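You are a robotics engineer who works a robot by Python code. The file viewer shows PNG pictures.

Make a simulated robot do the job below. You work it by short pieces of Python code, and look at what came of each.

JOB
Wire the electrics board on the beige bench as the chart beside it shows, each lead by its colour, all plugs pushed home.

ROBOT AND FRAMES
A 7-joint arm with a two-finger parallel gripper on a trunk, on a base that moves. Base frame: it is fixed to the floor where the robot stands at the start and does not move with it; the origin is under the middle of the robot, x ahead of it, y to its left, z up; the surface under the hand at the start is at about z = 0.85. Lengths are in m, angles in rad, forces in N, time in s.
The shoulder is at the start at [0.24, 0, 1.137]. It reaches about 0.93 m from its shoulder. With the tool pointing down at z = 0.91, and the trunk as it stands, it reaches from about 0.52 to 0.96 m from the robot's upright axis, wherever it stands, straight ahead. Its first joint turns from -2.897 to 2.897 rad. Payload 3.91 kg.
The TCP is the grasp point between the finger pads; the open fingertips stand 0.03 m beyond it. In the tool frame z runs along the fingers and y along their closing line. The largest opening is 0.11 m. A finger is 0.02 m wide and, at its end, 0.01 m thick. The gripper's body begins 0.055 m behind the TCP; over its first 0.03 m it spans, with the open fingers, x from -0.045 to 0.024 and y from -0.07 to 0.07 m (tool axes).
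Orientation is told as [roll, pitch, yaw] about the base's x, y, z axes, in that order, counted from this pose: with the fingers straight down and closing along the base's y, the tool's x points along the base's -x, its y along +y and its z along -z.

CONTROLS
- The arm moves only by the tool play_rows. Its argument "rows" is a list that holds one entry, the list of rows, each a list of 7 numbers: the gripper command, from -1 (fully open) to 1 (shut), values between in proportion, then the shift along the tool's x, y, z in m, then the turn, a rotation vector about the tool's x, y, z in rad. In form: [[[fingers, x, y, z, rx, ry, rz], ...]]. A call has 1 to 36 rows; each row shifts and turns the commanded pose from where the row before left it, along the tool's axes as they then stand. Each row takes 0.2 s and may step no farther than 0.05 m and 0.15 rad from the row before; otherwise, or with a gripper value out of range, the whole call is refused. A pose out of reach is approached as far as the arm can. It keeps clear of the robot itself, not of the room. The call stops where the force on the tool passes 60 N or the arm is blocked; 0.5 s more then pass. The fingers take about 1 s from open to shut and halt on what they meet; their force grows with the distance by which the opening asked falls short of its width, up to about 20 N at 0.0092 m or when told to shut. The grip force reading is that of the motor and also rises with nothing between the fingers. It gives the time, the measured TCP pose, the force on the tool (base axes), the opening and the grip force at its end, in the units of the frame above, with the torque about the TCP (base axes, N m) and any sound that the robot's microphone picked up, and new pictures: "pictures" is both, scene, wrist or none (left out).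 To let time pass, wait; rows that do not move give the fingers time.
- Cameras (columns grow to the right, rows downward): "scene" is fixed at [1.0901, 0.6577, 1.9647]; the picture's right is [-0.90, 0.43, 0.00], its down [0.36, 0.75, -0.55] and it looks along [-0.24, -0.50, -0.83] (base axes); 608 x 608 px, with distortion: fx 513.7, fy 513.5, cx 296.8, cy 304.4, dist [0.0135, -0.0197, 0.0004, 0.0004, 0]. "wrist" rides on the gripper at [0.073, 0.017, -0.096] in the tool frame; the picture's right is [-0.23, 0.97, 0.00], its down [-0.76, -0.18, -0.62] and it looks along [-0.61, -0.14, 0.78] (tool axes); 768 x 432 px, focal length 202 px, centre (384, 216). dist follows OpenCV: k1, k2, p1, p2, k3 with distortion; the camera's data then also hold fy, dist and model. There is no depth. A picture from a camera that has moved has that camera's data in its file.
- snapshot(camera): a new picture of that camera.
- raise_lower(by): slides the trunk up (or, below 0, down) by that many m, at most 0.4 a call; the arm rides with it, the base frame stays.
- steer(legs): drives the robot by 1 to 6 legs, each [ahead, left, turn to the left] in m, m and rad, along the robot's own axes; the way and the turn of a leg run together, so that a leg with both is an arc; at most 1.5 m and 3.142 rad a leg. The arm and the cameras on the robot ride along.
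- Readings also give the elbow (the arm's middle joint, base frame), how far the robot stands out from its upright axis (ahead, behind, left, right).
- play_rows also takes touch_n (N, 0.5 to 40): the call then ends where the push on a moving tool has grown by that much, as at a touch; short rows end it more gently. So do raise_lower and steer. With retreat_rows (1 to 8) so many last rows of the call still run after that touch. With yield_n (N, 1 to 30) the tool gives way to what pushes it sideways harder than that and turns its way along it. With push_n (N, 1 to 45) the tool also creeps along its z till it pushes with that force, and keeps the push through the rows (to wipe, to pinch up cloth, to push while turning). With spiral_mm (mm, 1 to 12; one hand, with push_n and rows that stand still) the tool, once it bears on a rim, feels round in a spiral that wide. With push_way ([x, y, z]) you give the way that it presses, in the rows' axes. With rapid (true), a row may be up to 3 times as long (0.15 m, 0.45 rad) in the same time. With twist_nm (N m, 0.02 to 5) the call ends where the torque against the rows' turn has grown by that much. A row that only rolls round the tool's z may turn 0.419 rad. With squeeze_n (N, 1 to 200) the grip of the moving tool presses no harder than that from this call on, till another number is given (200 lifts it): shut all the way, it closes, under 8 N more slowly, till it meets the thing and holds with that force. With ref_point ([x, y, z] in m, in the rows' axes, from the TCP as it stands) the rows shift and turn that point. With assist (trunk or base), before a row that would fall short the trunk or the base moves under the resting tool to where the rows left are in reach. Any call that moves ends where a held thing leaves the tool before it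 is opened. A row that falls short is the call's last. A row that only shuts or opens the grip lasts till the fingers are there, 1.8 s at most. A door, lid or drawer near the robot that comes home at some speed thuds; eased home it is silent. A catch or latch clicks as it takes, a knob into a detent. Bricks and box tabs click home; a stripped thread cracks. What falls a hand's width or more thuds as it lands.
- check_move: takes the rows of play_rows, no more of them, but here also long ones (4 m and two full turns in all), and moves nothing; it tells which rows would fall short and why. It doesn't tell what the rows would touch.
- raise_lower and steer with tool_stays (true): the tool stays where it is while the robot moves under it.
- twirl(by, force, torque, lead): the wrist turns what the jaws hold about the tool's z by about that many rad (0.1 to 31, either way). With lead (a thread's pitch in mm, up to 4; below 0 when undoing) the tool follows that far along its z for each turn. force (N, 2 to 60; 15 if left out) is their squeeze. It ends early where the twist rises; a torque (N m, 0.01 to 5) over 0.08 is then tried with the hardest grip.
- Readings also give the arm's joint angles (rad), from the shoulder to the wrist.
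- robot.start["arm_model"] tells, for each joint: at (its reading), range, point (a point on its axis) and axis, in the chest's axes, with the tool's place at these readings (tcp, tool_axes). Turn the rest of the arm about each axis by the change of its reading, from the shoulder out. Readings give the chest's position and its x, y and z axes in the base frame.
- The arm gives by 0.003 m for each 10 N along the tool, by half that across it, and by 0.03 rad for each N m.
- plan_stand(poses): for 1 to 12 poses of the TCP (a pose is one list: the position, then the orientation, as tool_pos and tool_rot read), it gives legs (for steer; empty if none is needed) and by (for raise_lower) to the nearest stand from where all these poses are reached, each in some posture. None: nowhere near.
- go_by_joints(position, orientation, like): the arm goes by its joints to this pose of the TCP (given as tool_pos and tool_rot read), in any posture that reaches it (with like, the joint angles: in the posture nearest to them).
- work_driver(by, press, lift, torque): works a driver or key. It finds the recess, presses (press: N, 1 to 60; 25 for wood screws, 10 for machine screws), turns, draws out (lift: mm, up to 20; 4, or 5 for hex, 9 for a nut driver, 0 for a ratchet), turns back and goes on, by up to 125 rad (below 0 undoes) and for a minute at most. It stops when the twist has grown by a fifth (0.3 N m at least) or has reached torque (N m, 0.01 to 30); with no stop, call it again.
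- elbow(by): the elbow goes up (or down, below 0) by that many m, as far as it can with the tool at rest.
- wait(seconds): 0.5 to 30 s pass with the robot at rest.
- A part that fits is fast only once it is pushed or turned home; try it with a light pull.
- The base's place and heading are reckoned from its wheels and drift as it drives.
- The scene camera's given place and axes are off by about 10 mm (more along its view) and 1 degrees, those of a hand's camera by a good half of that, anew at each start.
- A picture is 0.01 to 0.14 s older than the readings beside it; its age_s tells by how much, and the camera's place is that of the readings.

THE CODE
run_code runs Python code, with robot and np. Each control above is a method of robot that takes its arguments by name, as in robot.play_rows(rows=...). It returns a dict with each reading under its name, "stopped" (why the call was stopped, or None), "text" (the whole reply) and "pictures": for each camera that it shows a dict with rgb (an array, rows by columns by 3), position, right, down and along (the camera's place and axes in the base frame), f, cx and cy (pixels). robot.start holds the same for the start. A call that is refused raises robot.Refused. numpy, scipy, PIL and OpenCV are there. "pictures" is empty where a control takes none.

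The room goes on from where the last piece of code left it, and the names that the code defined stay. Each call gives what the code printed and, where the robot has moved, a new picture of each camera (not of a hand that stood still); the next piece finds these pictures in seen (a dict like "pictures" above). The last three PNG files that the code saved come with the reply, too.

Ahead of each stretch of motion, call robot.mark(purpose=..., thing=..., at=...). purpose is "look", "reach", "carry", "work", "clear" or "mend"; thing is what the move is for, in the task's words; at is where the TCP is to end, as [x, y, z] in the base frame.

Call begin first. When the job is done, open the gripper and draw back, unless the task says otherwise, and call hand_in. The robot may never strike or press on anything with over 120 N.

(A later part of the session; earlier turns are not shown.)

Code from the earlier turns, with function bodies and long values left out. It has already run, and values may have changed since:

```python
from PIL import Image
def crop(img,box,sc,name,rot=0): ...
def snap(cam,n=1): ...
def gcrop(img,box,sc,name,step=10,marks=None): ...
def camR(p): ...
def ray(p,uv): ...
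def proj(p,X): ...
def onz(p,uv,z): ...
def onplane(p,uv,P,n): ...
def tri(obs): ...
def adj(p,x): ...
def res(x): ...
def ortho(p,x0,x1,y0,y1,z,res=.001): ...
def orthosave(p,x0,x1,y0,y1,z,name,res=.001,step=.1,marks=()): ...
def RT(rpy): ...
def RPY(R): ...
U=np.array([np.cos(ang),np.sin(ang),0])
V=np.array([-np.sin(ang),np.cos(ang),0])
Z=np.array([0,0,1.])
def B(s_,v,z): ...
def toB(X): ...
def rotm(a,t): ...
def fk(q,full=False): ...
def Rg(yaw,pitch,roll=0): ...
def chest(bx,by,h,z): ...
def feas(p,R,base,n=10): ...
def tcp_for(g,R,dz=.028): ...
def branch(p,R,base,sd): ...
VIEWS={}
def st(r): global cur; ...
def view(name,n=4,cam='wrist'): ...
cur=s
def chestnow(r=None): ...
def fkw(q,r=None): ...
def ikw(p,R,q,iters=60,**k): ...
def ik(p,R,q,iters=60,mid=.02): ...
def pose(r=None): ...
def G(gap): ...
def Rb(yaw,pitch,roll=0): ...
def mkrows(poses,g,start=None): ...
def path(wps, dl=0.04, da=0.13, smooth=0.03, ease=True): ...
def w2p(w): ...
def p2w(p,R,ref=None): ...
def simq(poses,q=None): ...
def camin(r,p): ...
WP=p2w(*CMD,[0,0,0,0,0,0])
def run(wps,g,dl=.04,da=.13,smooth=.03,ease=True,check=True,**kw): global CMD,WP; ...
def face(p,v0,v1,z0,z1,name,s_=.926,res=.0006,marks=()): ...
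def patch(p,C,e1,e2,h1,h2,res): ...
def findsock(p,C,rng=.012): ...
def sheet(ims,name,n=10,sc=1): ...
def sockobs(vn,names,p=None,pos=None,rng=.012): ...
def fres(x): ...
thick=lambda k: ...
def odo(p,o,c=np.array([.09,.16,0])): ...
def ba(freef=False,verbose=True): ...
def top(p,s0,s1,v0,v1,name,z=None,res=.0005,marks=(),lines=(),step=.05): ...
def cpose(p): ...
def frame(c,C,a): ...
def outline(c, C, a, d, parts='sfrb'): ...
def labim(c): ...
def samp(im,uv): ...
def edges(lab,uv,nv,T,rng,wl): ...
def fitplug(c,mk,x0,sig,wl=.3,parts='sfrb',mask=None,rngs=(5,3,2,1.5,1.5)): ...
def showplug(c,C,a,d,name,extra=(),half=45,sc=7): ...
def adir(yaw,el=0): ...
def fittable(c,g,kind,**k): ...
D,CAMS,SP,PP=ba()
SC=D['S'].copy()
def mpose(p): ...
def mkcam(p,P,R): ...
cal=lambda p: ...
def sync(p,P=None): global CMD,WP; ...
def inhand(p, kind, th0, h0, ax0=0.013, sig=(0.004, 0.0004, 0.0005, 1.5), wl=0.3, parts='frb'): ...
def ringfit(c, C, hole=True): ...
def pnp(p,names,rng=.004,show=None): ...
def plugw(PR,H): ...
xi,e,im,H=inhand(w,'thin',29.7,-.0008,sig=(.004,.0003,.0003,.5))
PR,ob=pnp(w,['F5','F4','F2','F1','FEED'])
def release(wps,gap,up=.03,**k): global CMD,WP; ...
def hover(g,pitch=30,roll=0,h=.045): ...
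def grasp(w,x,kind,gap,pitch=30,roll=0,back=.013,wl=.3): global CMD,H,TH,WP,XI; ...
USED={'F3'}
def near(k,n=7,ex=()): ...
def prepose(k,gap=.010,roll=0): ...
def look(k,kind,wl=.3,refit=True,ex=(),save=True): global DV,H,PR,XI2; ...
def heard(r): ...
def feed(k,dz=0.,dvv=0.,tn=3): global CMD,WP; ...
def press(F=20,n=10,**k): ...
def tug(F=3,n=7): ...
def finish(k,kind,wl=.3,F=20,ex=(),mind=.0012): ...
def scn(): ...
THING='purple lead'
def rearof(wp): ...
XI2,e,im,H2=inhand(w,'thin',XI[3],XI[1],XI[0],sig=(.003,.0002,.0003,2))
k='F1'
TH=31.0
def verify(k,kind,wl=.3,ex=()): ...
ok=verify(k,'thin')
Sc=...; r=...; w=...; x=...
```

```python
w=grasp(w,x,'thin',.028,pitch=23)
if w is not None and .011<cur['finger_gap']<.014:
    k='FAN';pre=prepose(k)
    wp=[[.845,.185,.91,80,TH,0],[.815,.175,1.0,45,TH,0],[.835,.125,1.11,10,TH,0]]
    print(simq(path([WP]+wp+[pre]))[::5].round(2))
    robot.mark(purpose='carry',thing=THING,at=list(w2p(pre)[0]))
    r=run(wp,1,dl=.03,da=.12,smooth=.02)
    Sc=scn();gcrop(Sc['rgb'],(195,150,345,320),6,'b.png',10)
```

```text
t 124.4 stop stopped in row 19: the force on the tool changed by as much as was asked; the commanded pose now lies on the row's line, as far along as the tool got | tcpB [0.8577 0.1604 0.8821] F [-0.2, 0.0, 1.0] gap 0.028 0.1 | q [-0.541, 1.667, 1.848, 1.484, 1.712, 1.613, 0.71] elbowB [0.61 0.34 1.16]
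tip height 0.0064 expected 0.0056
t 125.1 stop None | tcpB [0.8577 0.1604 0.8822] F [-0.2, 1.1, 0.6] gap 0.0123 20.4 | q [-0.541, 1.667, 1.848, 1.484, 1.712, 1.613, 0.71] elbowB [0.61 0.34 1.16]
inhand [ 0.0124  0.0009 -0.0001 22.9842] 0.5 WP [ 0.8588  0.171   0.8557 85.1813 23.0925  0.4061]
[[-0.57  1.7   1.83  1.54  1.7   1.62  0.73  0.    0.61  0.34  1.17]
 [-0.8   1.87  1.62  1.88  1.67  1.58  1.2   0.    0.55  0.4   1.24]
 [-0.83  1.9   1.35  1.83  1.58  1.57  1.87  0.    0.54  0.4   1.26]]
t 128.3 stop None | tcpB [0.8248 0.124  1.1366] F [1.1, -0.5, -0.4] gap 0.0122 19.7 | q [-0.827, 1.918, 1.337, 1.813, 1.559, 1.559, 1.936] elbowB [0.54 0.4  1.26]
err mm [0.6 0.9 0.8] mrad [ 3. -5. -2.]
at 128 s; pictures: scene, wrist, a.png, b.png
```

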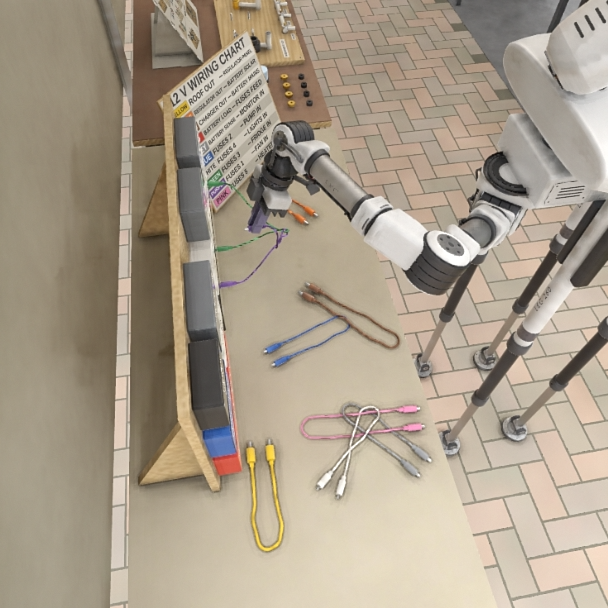

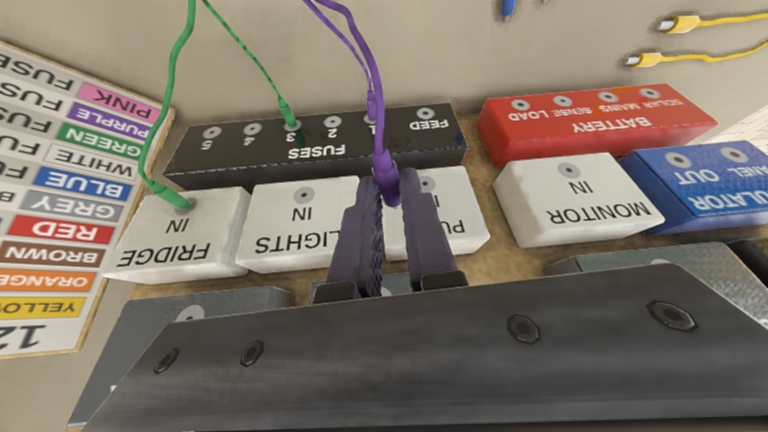

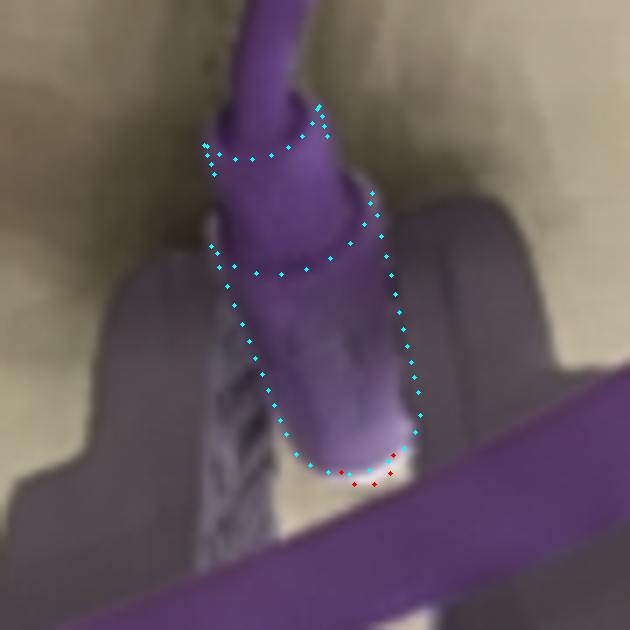

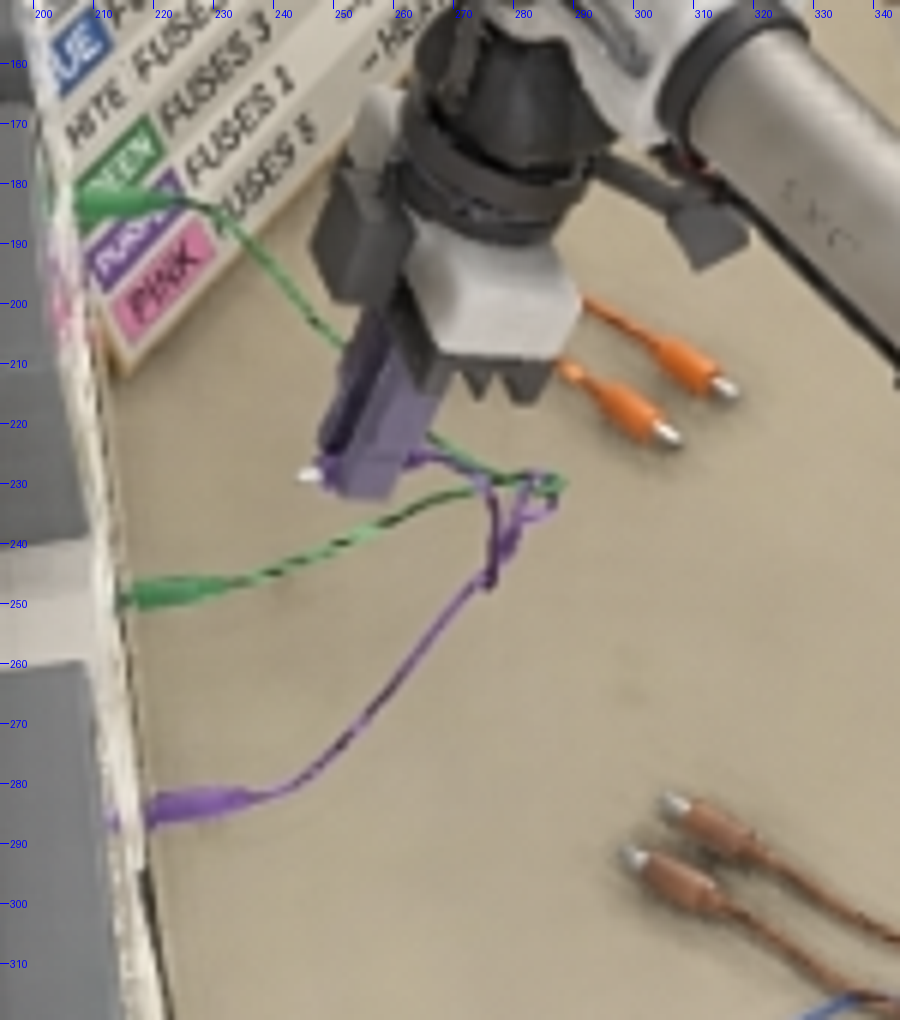

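```python
r=run([[.865,pre[1],pre[2],0,TH,0],pre],1,dl=.02,smooth=.012,touch_n=4,ease=False)
w=look(k,'thin',ex=('F5',))
```

```text
t 132.6 stop None | tcpB [0.8883 0.1118 1.1907] F [1.1, -0.6, 0.7] gap 0.0122 20.1 | q [-0.681, 1.944, 1.323, 1.484, 1.52, 1.573, 2.285] elbowB [0.57 0.36 1.27]
err mm [0.2 1.9 1.9] mrad [-1. -2. -4.]
pnp d mm [-0.4  0.7  0.4] mrad [-0.4  1.3  0.5] {'PUMP': [-0.0, -0.0], 'LIGHTS': [0.0, -0.0], 'HEATER': [0.0, 0.1], 'F2': [0.0, -0.1], 'FEED': [-0.0, -0.0], 'MONITOR': [-0.0, 0.0]}
inhand change [-1.8 -0.   0.3 -4.9] 0.45 | tip-socket mm [-12.    2.2   3.5] shoulder [-21.    2.3   2.7] axis [ 0.9961 -0.0035  0.0882]
at 133 s; pictures: scene, wrist, b.png, a.png
```

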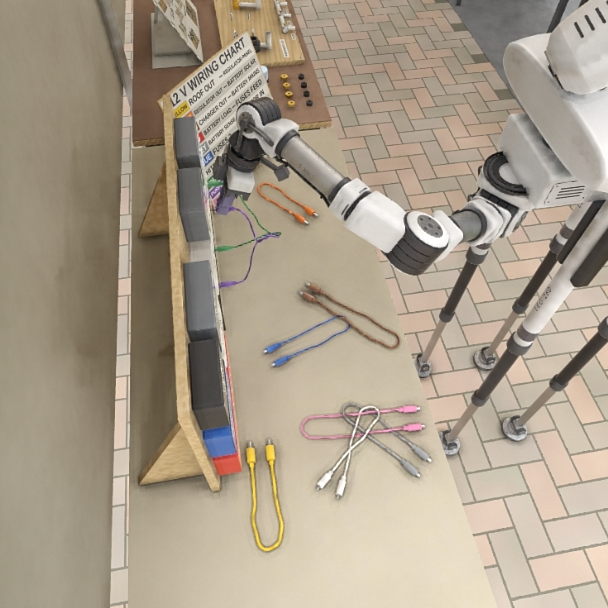

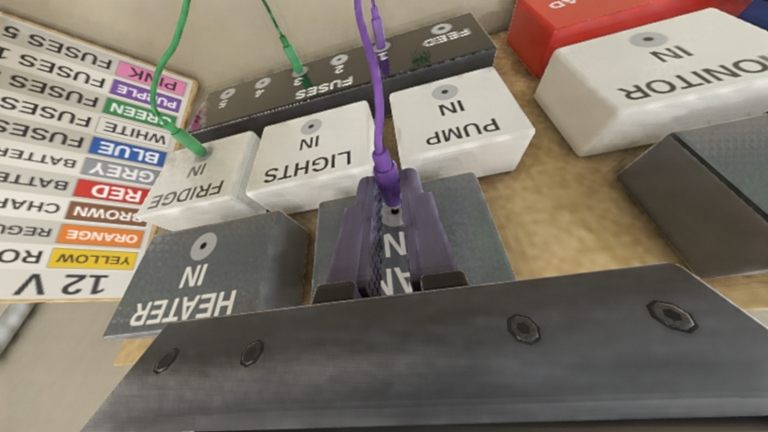

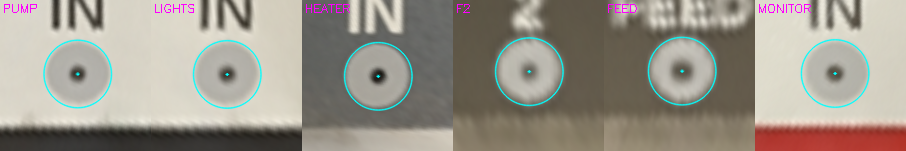

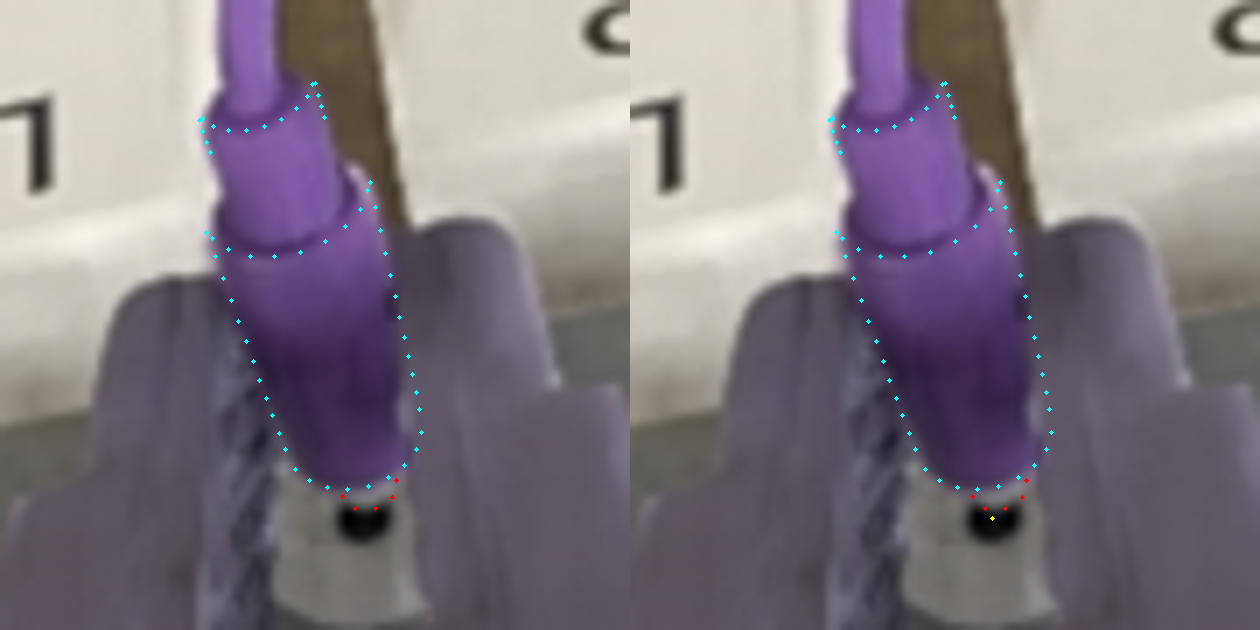

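```python
TH=19.2;XI=XI2.copy()
tgt=prepose(k,gap=.005);tgt[2]+=.0009;tgt[1]+=.0005
r=run([tgt],1,dl=.004,da=.03,smooth=0,ease=False)
w=look(k,'thin',ex=('F5',))
```

```text
t 133.5 stop None | tcpB [0.8957 0.1091 1.1883] F [0.7, 0.3, -0.7] gap 0.0122 20.3 | q [-0.625, 1.946, 1.344, 1.384, 1.485, 1.621, 2.325] elbowB [0.58 0.34 1.27]
err mm [-1.  -1.  -1.8] mrad [ 1. -5.  3.]
pnp d mm [-0.2  0.2  0.8] mrad [-0.5  1.  -0.1] {'PUMP': [-0.0, -0.0], 'LIGHTS': [0.0, -0.0], 'HEATER': [-0.0, 0.1], 'F2': [0.0, -0.1], 'FEED': [0.0, -0.0], 'MONITOR': [-0.0, 0.0]}
inhand change [-0.  -0.  -0.1  0. ] 0.42 | tip-socket mm [-5.6 -0.8  0.3] shoulder [-14.6  -0.8   0.1] axis [0.9997 0.0036 0.0225]
at 133 s; pictures: scene, wrist, b.png, a.png
```

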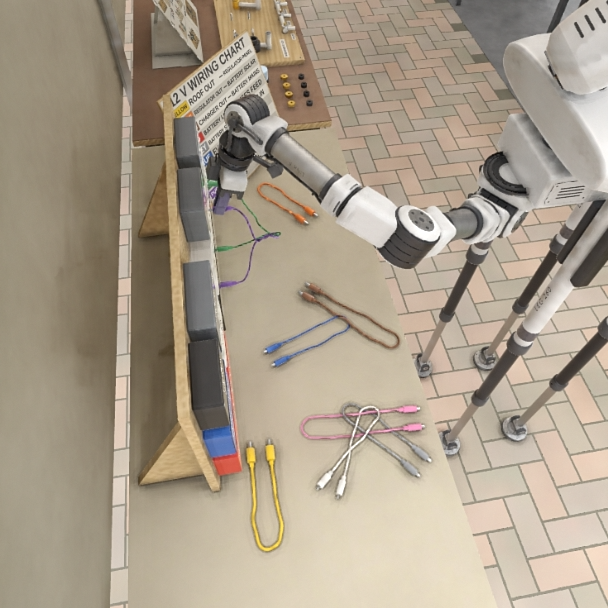

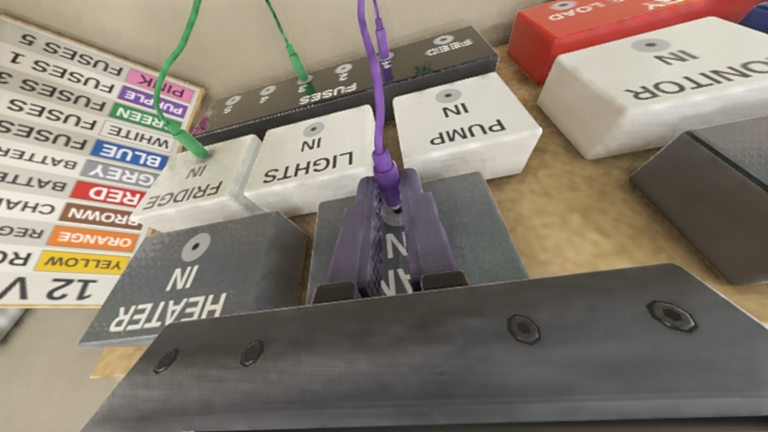

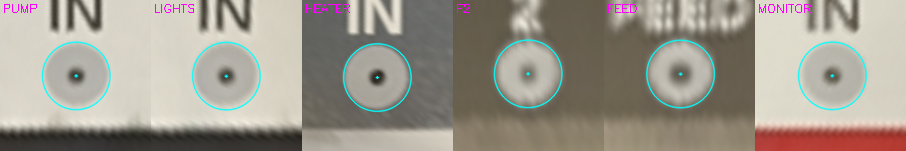

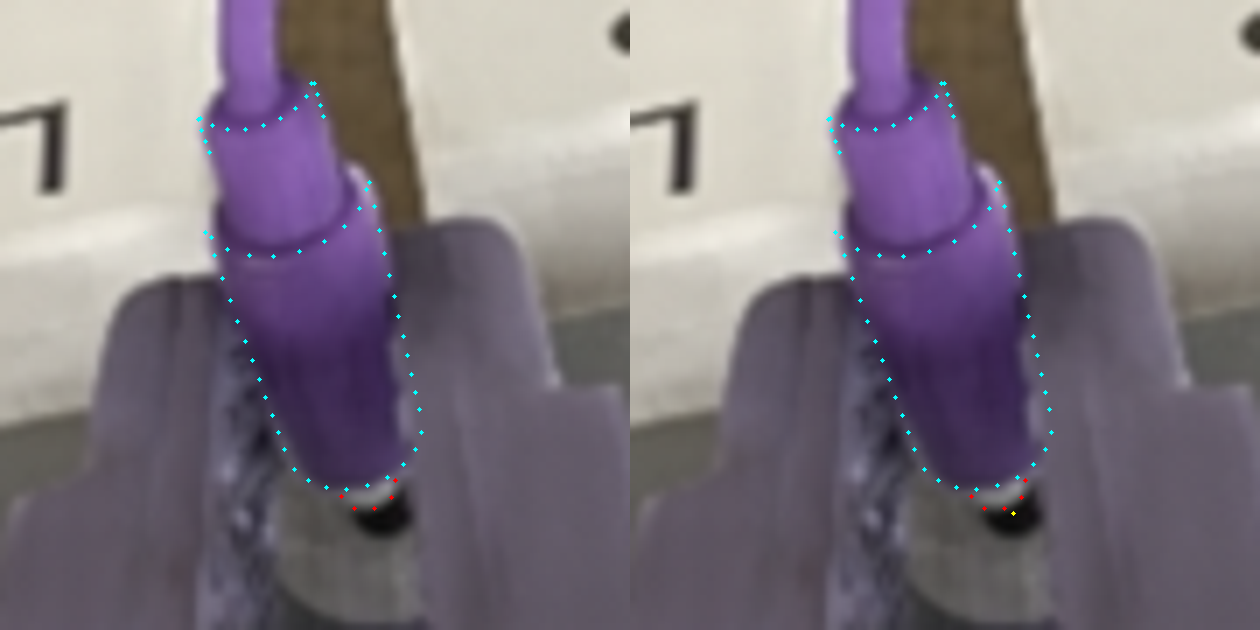

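```python
r=feed(k,dz=-.0003,dvv=.0005);ok=finish(k,'thin',ex=('F5',),mind=.0005)
```

```text
t 134.9 stop stopped in row 5: the force on the tool changed by as much as was asked; the commanded pose now lies on the row's line, as far along as the tool got | tcpB [0.8985 0.1093 1.1895] F [-0.9, -0.1, 3.1] gap 0.0122 20.0 | q [-0.621, 1.944, 1.347, 1.375, 1.491, 1.616, 2.33] elbowB [0.58 0.35 1.28]
pnp d mm [-0.2 -0.2  0.1] mrad [-0.7  0.4 -1.3] {'PUMP': [0.0, -0.0], 'LIGHTS': [0.1, -0.0], 'HEATER': [-0.0, 0.1], 'F2': [0.0, -0.0], 'FEED': [0.0, -0.0], 'MONITOR': [-0.0, 0.0]}
inhand change [ 0.1 -0.  -0.  -1.5] 0.4 | tip-socket mm [-2.1  0.1  0.7] shoulder [-11.1   0.    0.2] axis [0.9986 0.0046 0.053 ]
NOT IN
at 135 s; pictures: scene, wrist, b.png, a.png
```

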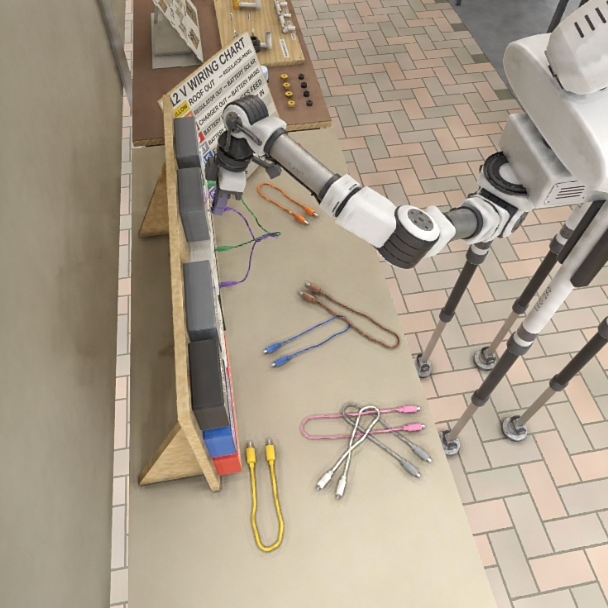

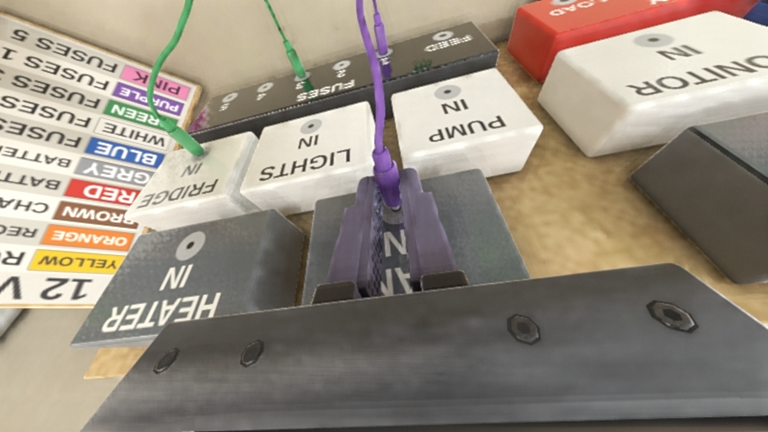

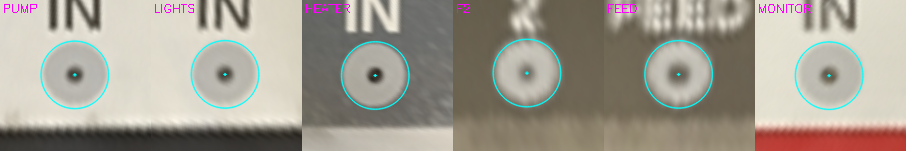

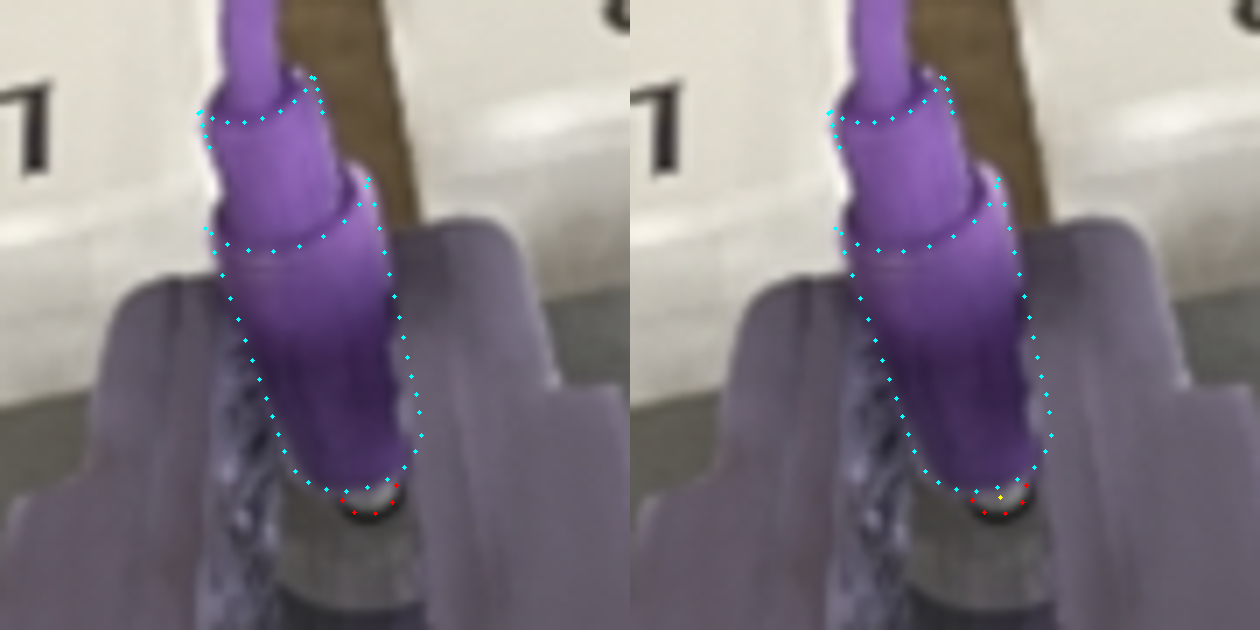

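```python
def press2(dz=0.,dv=0.,F=20,n=10):
    R=pose()[1];d=R.T@(Z*dz+V*dv)
    r=st(robot.play_rows(rows=[[[1,*map(float,d),0,0,0]]+[[1,0,0,0,0,0,0]]*(n-1)],push_n=F,push_way=[float(v) for v in R.T@U]));print('  press: F',toB(r['contact_force']).round(1),'heard',heard(r));return r
r=press2(.0013);w=look(k,'thin',ex=('F5',))
if heard(r): ok=verify(k,'thin',ex=('F5',))
```

```text
t 137.1 stop None | tcpB [0.9091 0.1075 1.19  ] F [-18.7, 7.4, -0.8] gap 0.0122 19.9 | q [-0.578, 1.943, 1.365, 1.295, 1.485, 1.635, 2.372] elbowB [0.59 0.33 1.27]
  press: F [-20.    2.1  -0.8] heard snap
pnp d mm [-0.2  1.6  0.6] mrad [ 1.4 -2.5  1.1] {'PUMP': [-0.1, 0.0], 'LIGHTS': [0.0, 0.0], 'HEATER': [-0.0, -0.0], 'F2': [0.1, 0.0], 'FEED': [0.1, 0.0], 'MONITOR': [-0.0, -0.1]}
inhand change [ 0.  -0.   0.  -1.3] 0.43 | tip-socket mm [7.1 0.3 1. ] shoulder [-1.9  0.3  0.8] axis [0.9996 0.0051 0.0263]
t 138.7 stop None | tcpB [0.9084 0.1091 1.19  ] F [3.2, 1.1, 1.0] gap 0.0122 19.6 | q [-0.6, 1.944, 1.358, 1.335, 1.497, 1.613, 2.349] elbowB [0.58 0.34 1.27]
  pull: F [2.8 1.9 1. ] heard None
pnp d mm [-0.6  0.5 -0.1] mrad [ 0.6  0.3 -1.3] {'PUMP': [-0.0, -0.0], 'LIGHTS': [0.1, -0.0], 'HEATER': [-0.0, 0.0], 'F2': [0.1, -0.0], 'FEED': [0.0, -0.0], 'MONITOR': [-0.0, 0.0]}
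inhand change [ 0.1 -0.   0.1 -1.4] 0.44 | tip-socket mm [6.9 0.4 1.1] shoulder [-2.1  0.3  0.6] axis [0.9986 0.0064 0.053 ]
FAN HOLDS
at 139 s; pictures: scene, wrist, b.png, a.png
```

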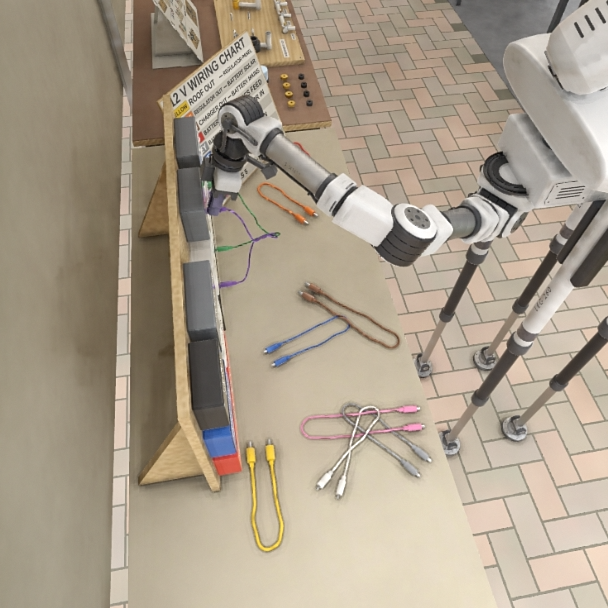

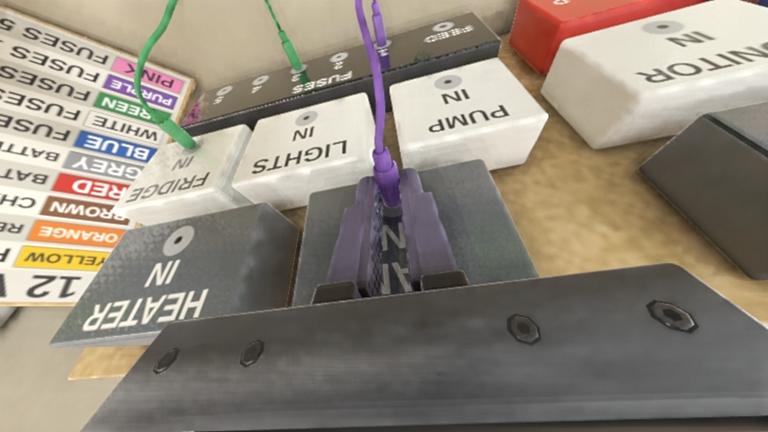

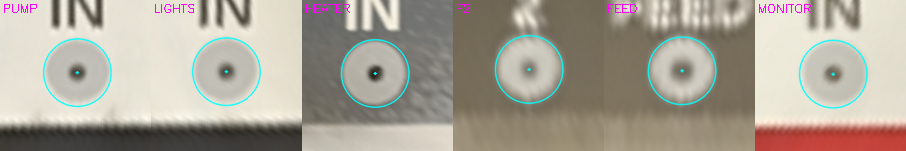

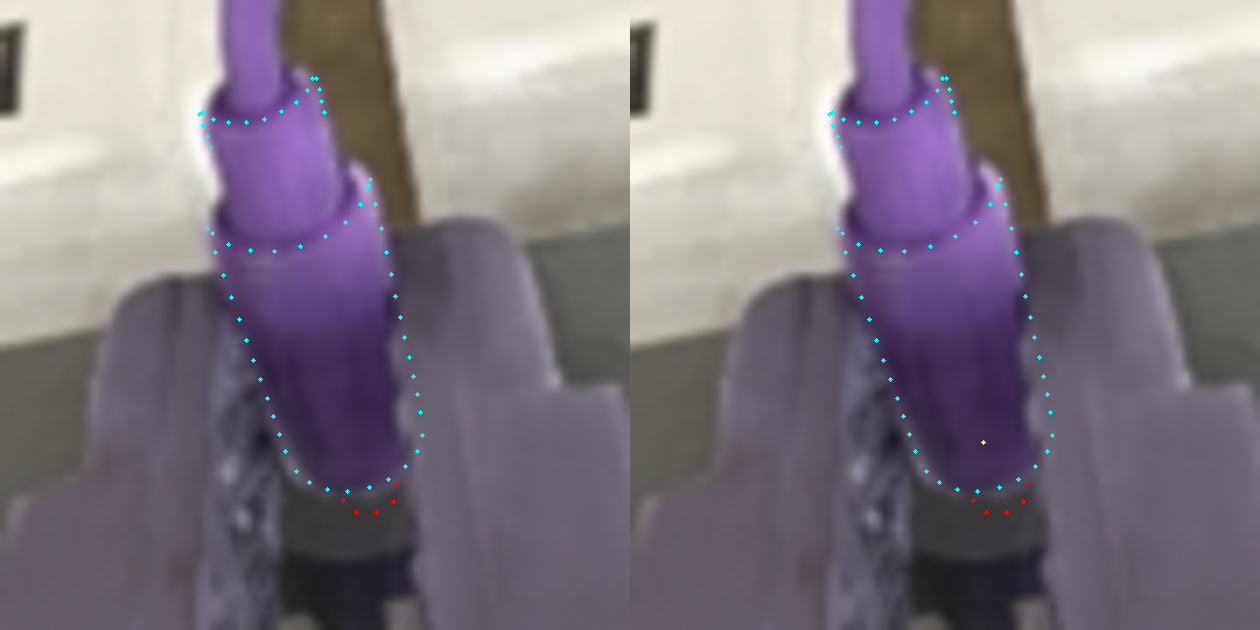

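```python
ims=[]
for n in['w0','w1','w3','w12','w32','w40','w21','w33']:
    c=cal(VIEWS[n]);m=proj(c,B(.632,.25,.856));print(n,m)
    if 20<m[0]<748 and 10<m[1]<300:
        im=Image.fromarray(c['rgb']).crop((int(m[0]-30),int(m[1]-30),int(m[0]+30),int(m[1]+30))).resize((420,420),Image.BICUBIC);ims.append(np.array(im))
sheet(ims,'a.png',n=4)
Sc=adj(snap('scene',10),SC);gcrop(Sc['rgb'],(320,300,370,345),16,'b.png',5);gcrop(Sc['rgb'],(325,392,405,455),14,'c.png',5)
```

```text
w0 [515.9362  97.2594]
w1 [523.8564  46.8185]
w3 [680.31 141.75]
w12 [573.0068 184.0718]
w32 [360.813  206.5821]
w40 [669.7728 124.9986]
w21 [321.7143 234.227 ]
w33 [392.3458 230.6488]
at 139 s; pictures: a.png, b.png, c.png
```

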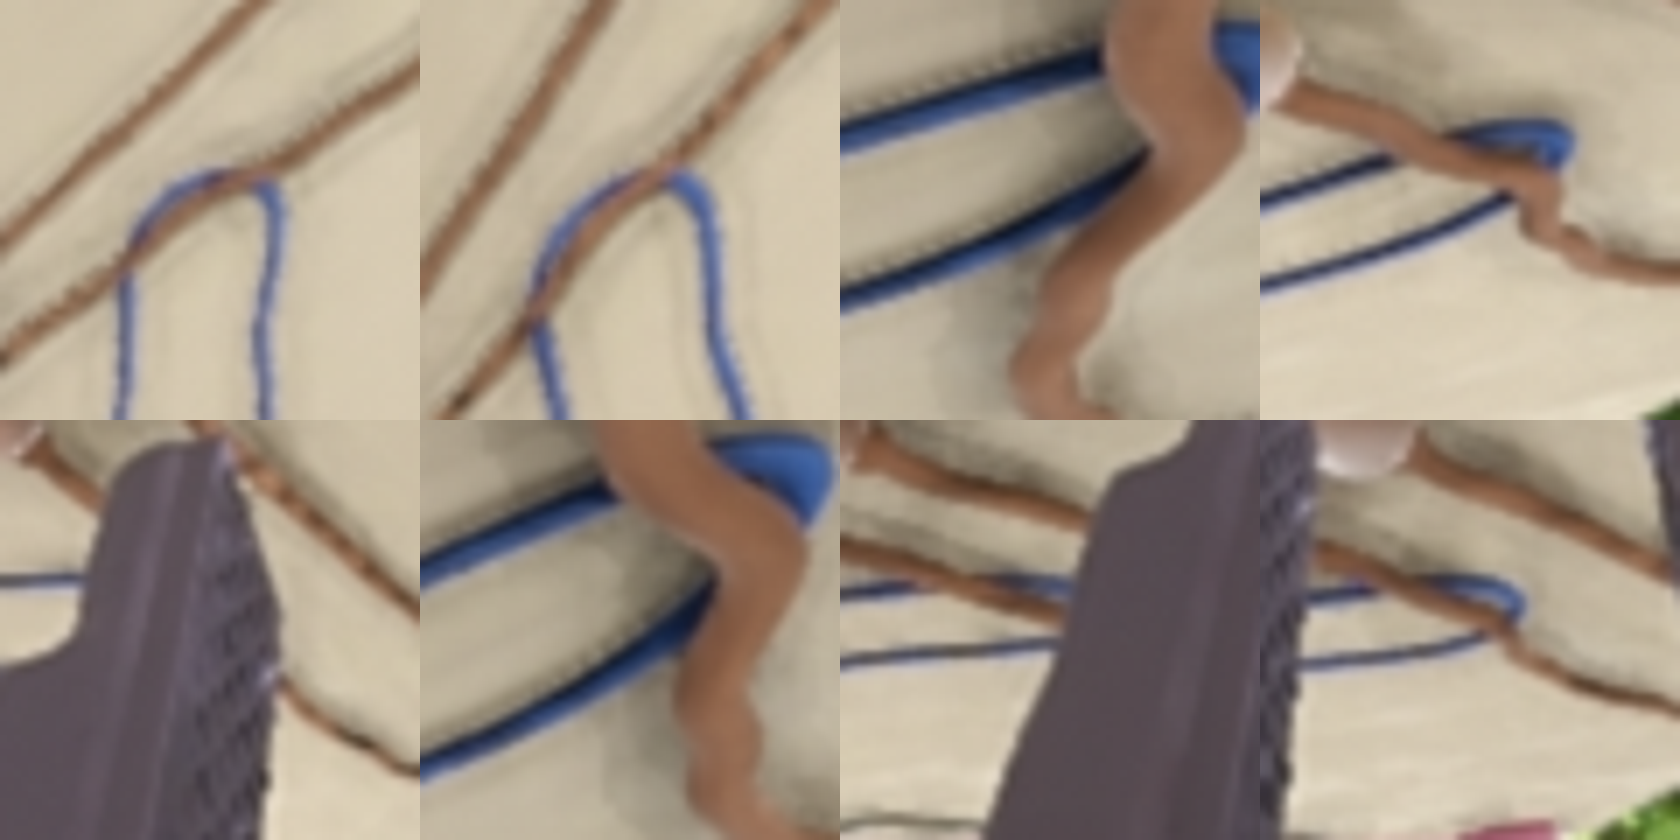

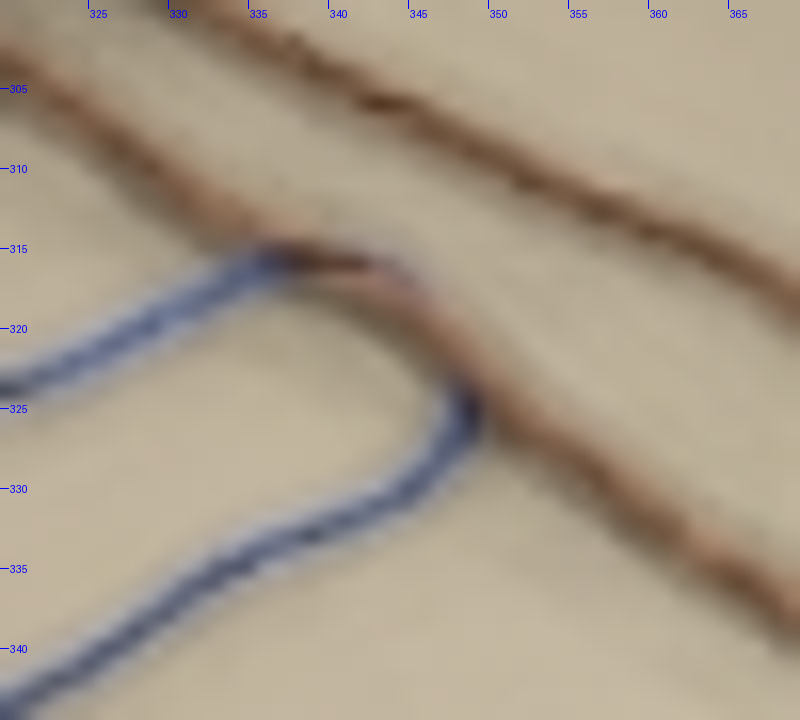

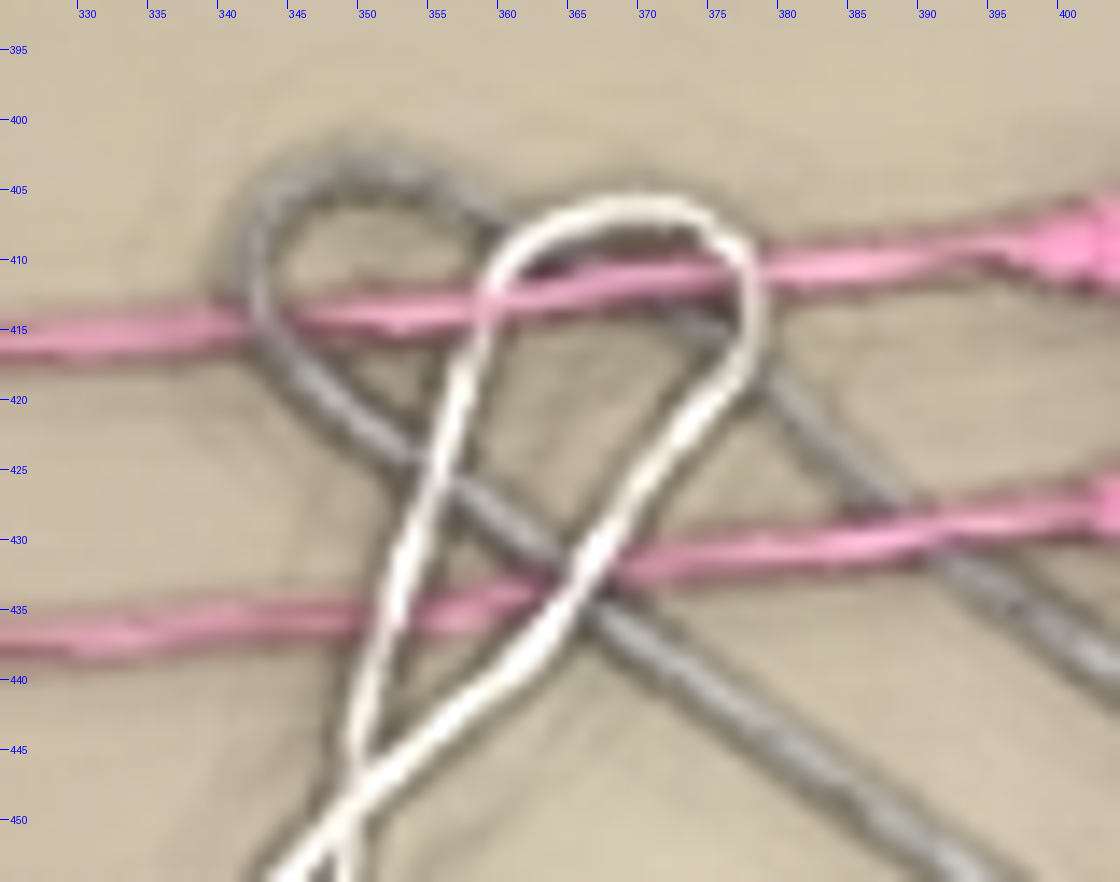

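```python
THING='blue lead'
tg=[.79,.24,1.04,-12,30,0]
robot.mark(purpose='reach',thing=THING,at=list(w2p(hover((.84,.30,18),h=.007))[0]))
r=release([[.85,.14,1.19,0,24,0],tg],.028)
w=view('w50');Sc=scn()
gcrop(w['rgb'],(60,0,420,260),4,'a.png',20);gcrop(Sc['rgb'],(195,170,305,310),8,'b.png',10)
```

```text
t 141.4 stop None | tcpB [0.7743 0.2427 1.0646] F [0.2, -0.2, 0.4] gap 0.0284 0.0 | q [-1.29, 1.655, 1.312, 2.128, 1.679, 1.33, 2.471] elbowB [0.42 0.51 1.17]
err mm [-2.  -0.3  0.4]
at 141 s; pictures: scene, wrist, a.png, b.png
```

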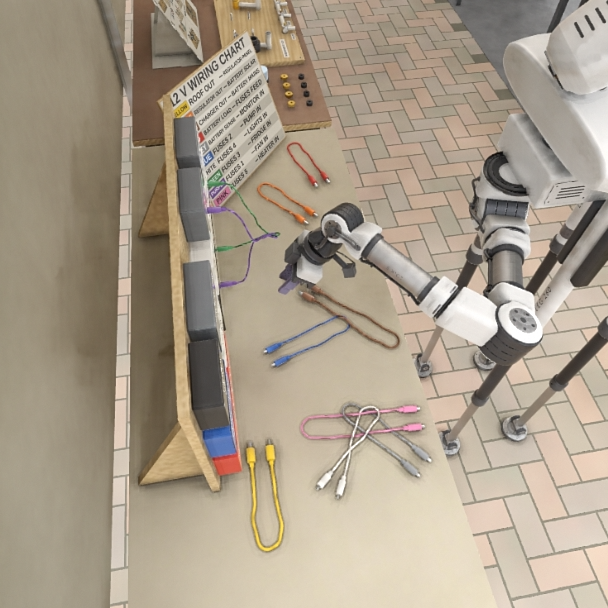

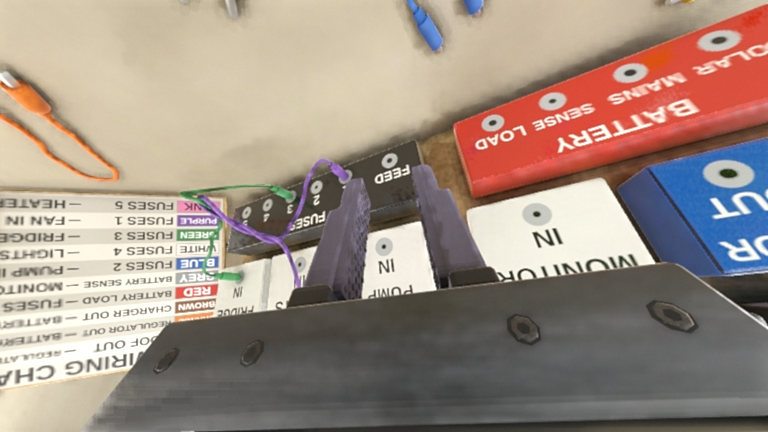

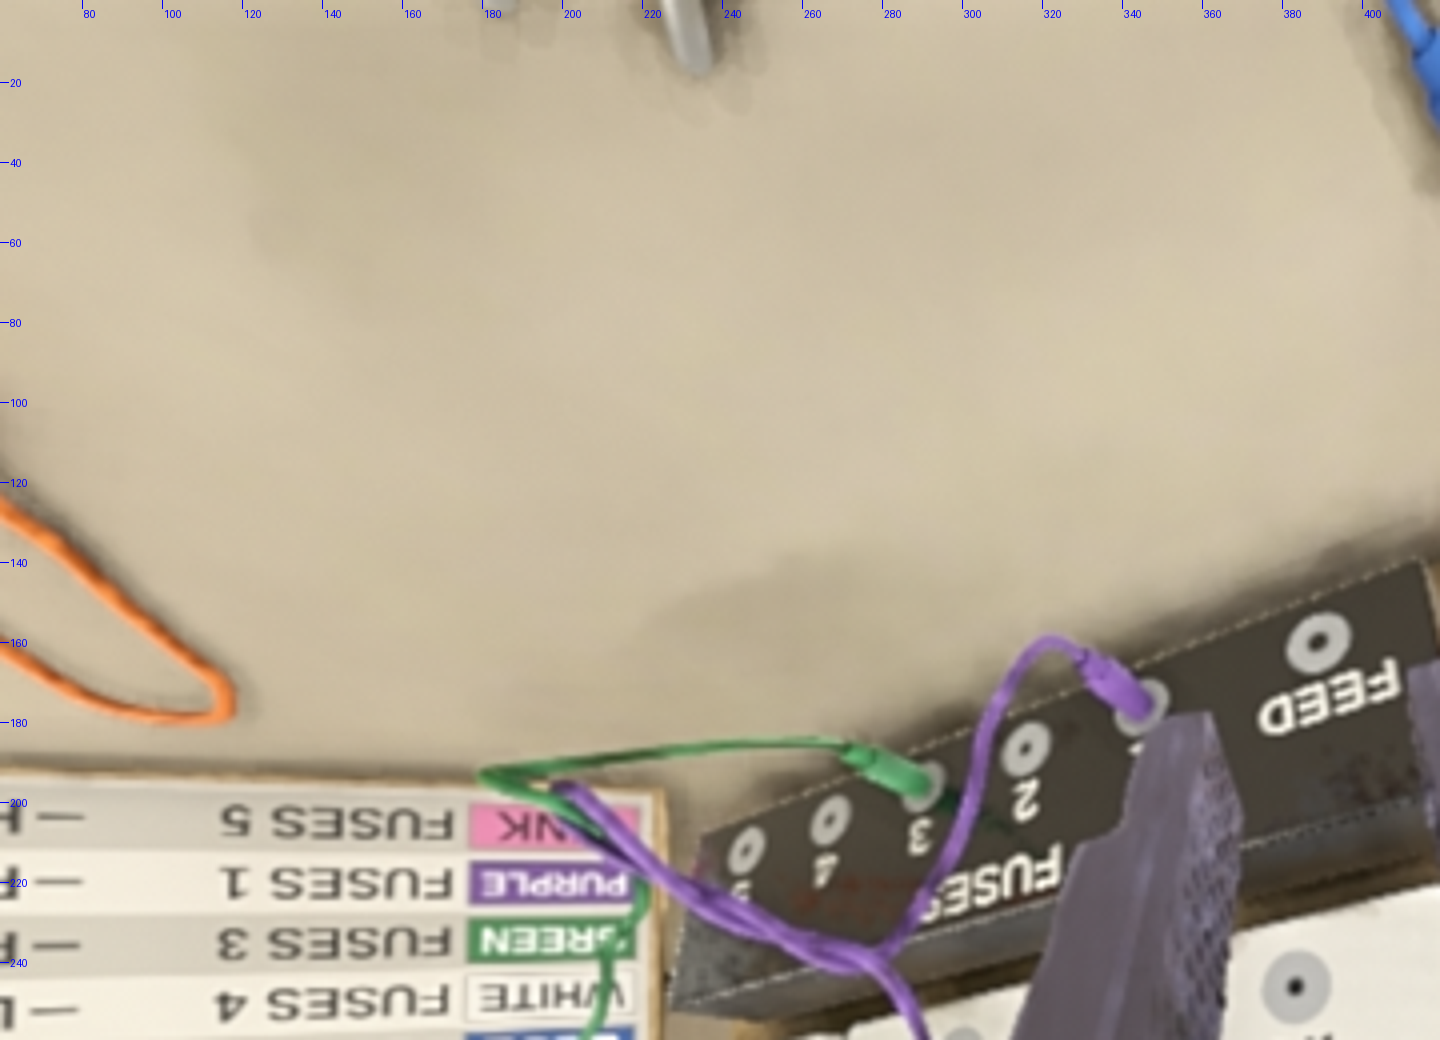

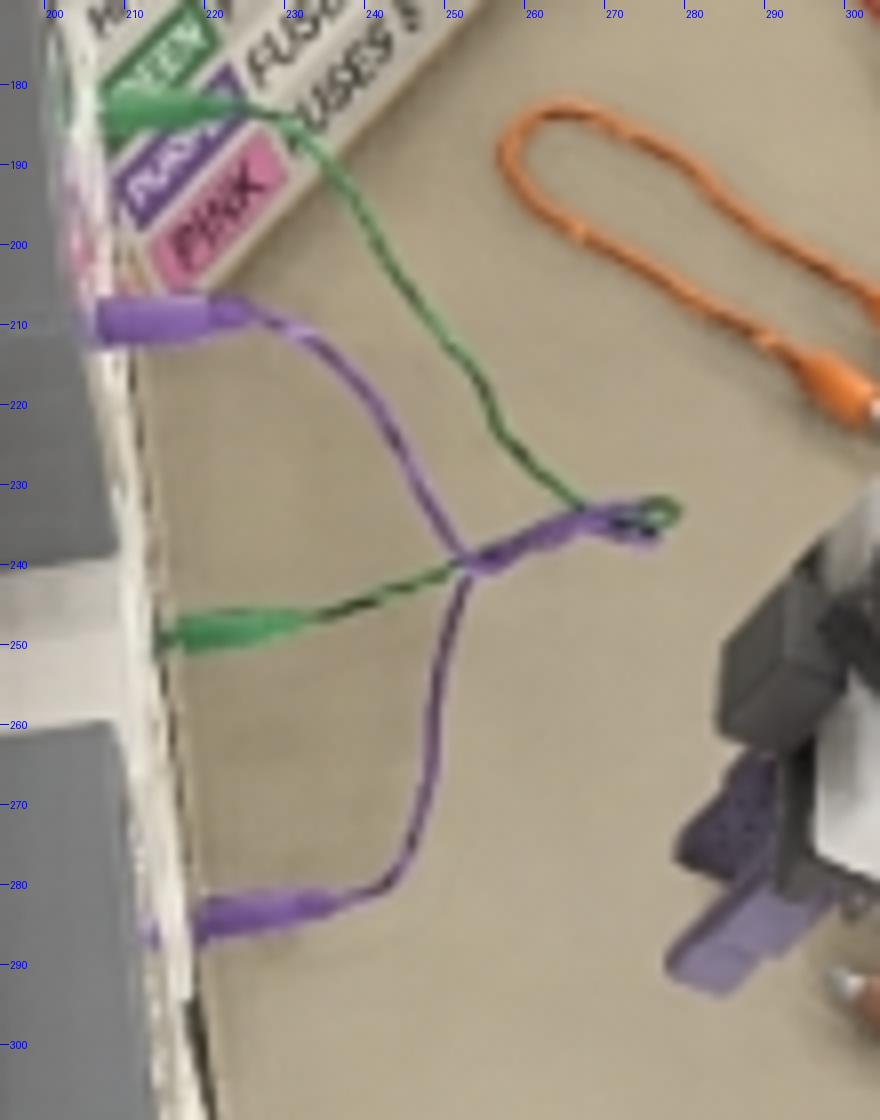

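```python
c=cal(w)
for n,a,b_ in[('fork',(253,239.5),(276,239)),('eye',(277,235.5),(198,196)),('gapex',(279.5,233.5),(180,193.5)),('F1bend',(243,280),(321,159)),('gFR',(257,224),(220,223))]:
    X,e=tri([(Sc,a),(c,b_)]);print(n,toB(X).round(3),np.round(e,4))
x,e,im=fittable(c,(.84,.30,18),'thin');print(x,e)
r=run([hover(x,32,h=.04)],G(.028))
w=view('w51');x,e,im=fittable(cal(w),x,'thin');print(x,e);sheet([im],'a.png')
```

```text
fork [0.836 0.09  1.031] [0.0011 0.0011]
eye [0.774 0.058 0.996] [0.0002 0.0002]
gapex [0.766 0.049 0.994] [0.001 0.001]
F1bend [0.873 0.117 0.911] [0.0004 0.0004]
gFR [0.819 0.013 0.999] [0.0004 0.0004]
[ 0.84    0.2979 20.1853] 0.2736890058655566
t 143.1 stop None | tcpB [0.8073 0.2874 0.9138] F [0.7, 0.2, -0.7] gap 0.0284 0.0 | q [-1.215, 1.484, 1.658, 2.073, 2.22, 1.358, 1.861] elbowB [0.45 0.5  1.11]
err mm [-2.8  0.4  0.1] mrad [ 2.  4. -7.]
[ 0.8396  0.299  20.0634] 0.35456974313804485
at 143 s; pictures: scene, wrist, a.png
```

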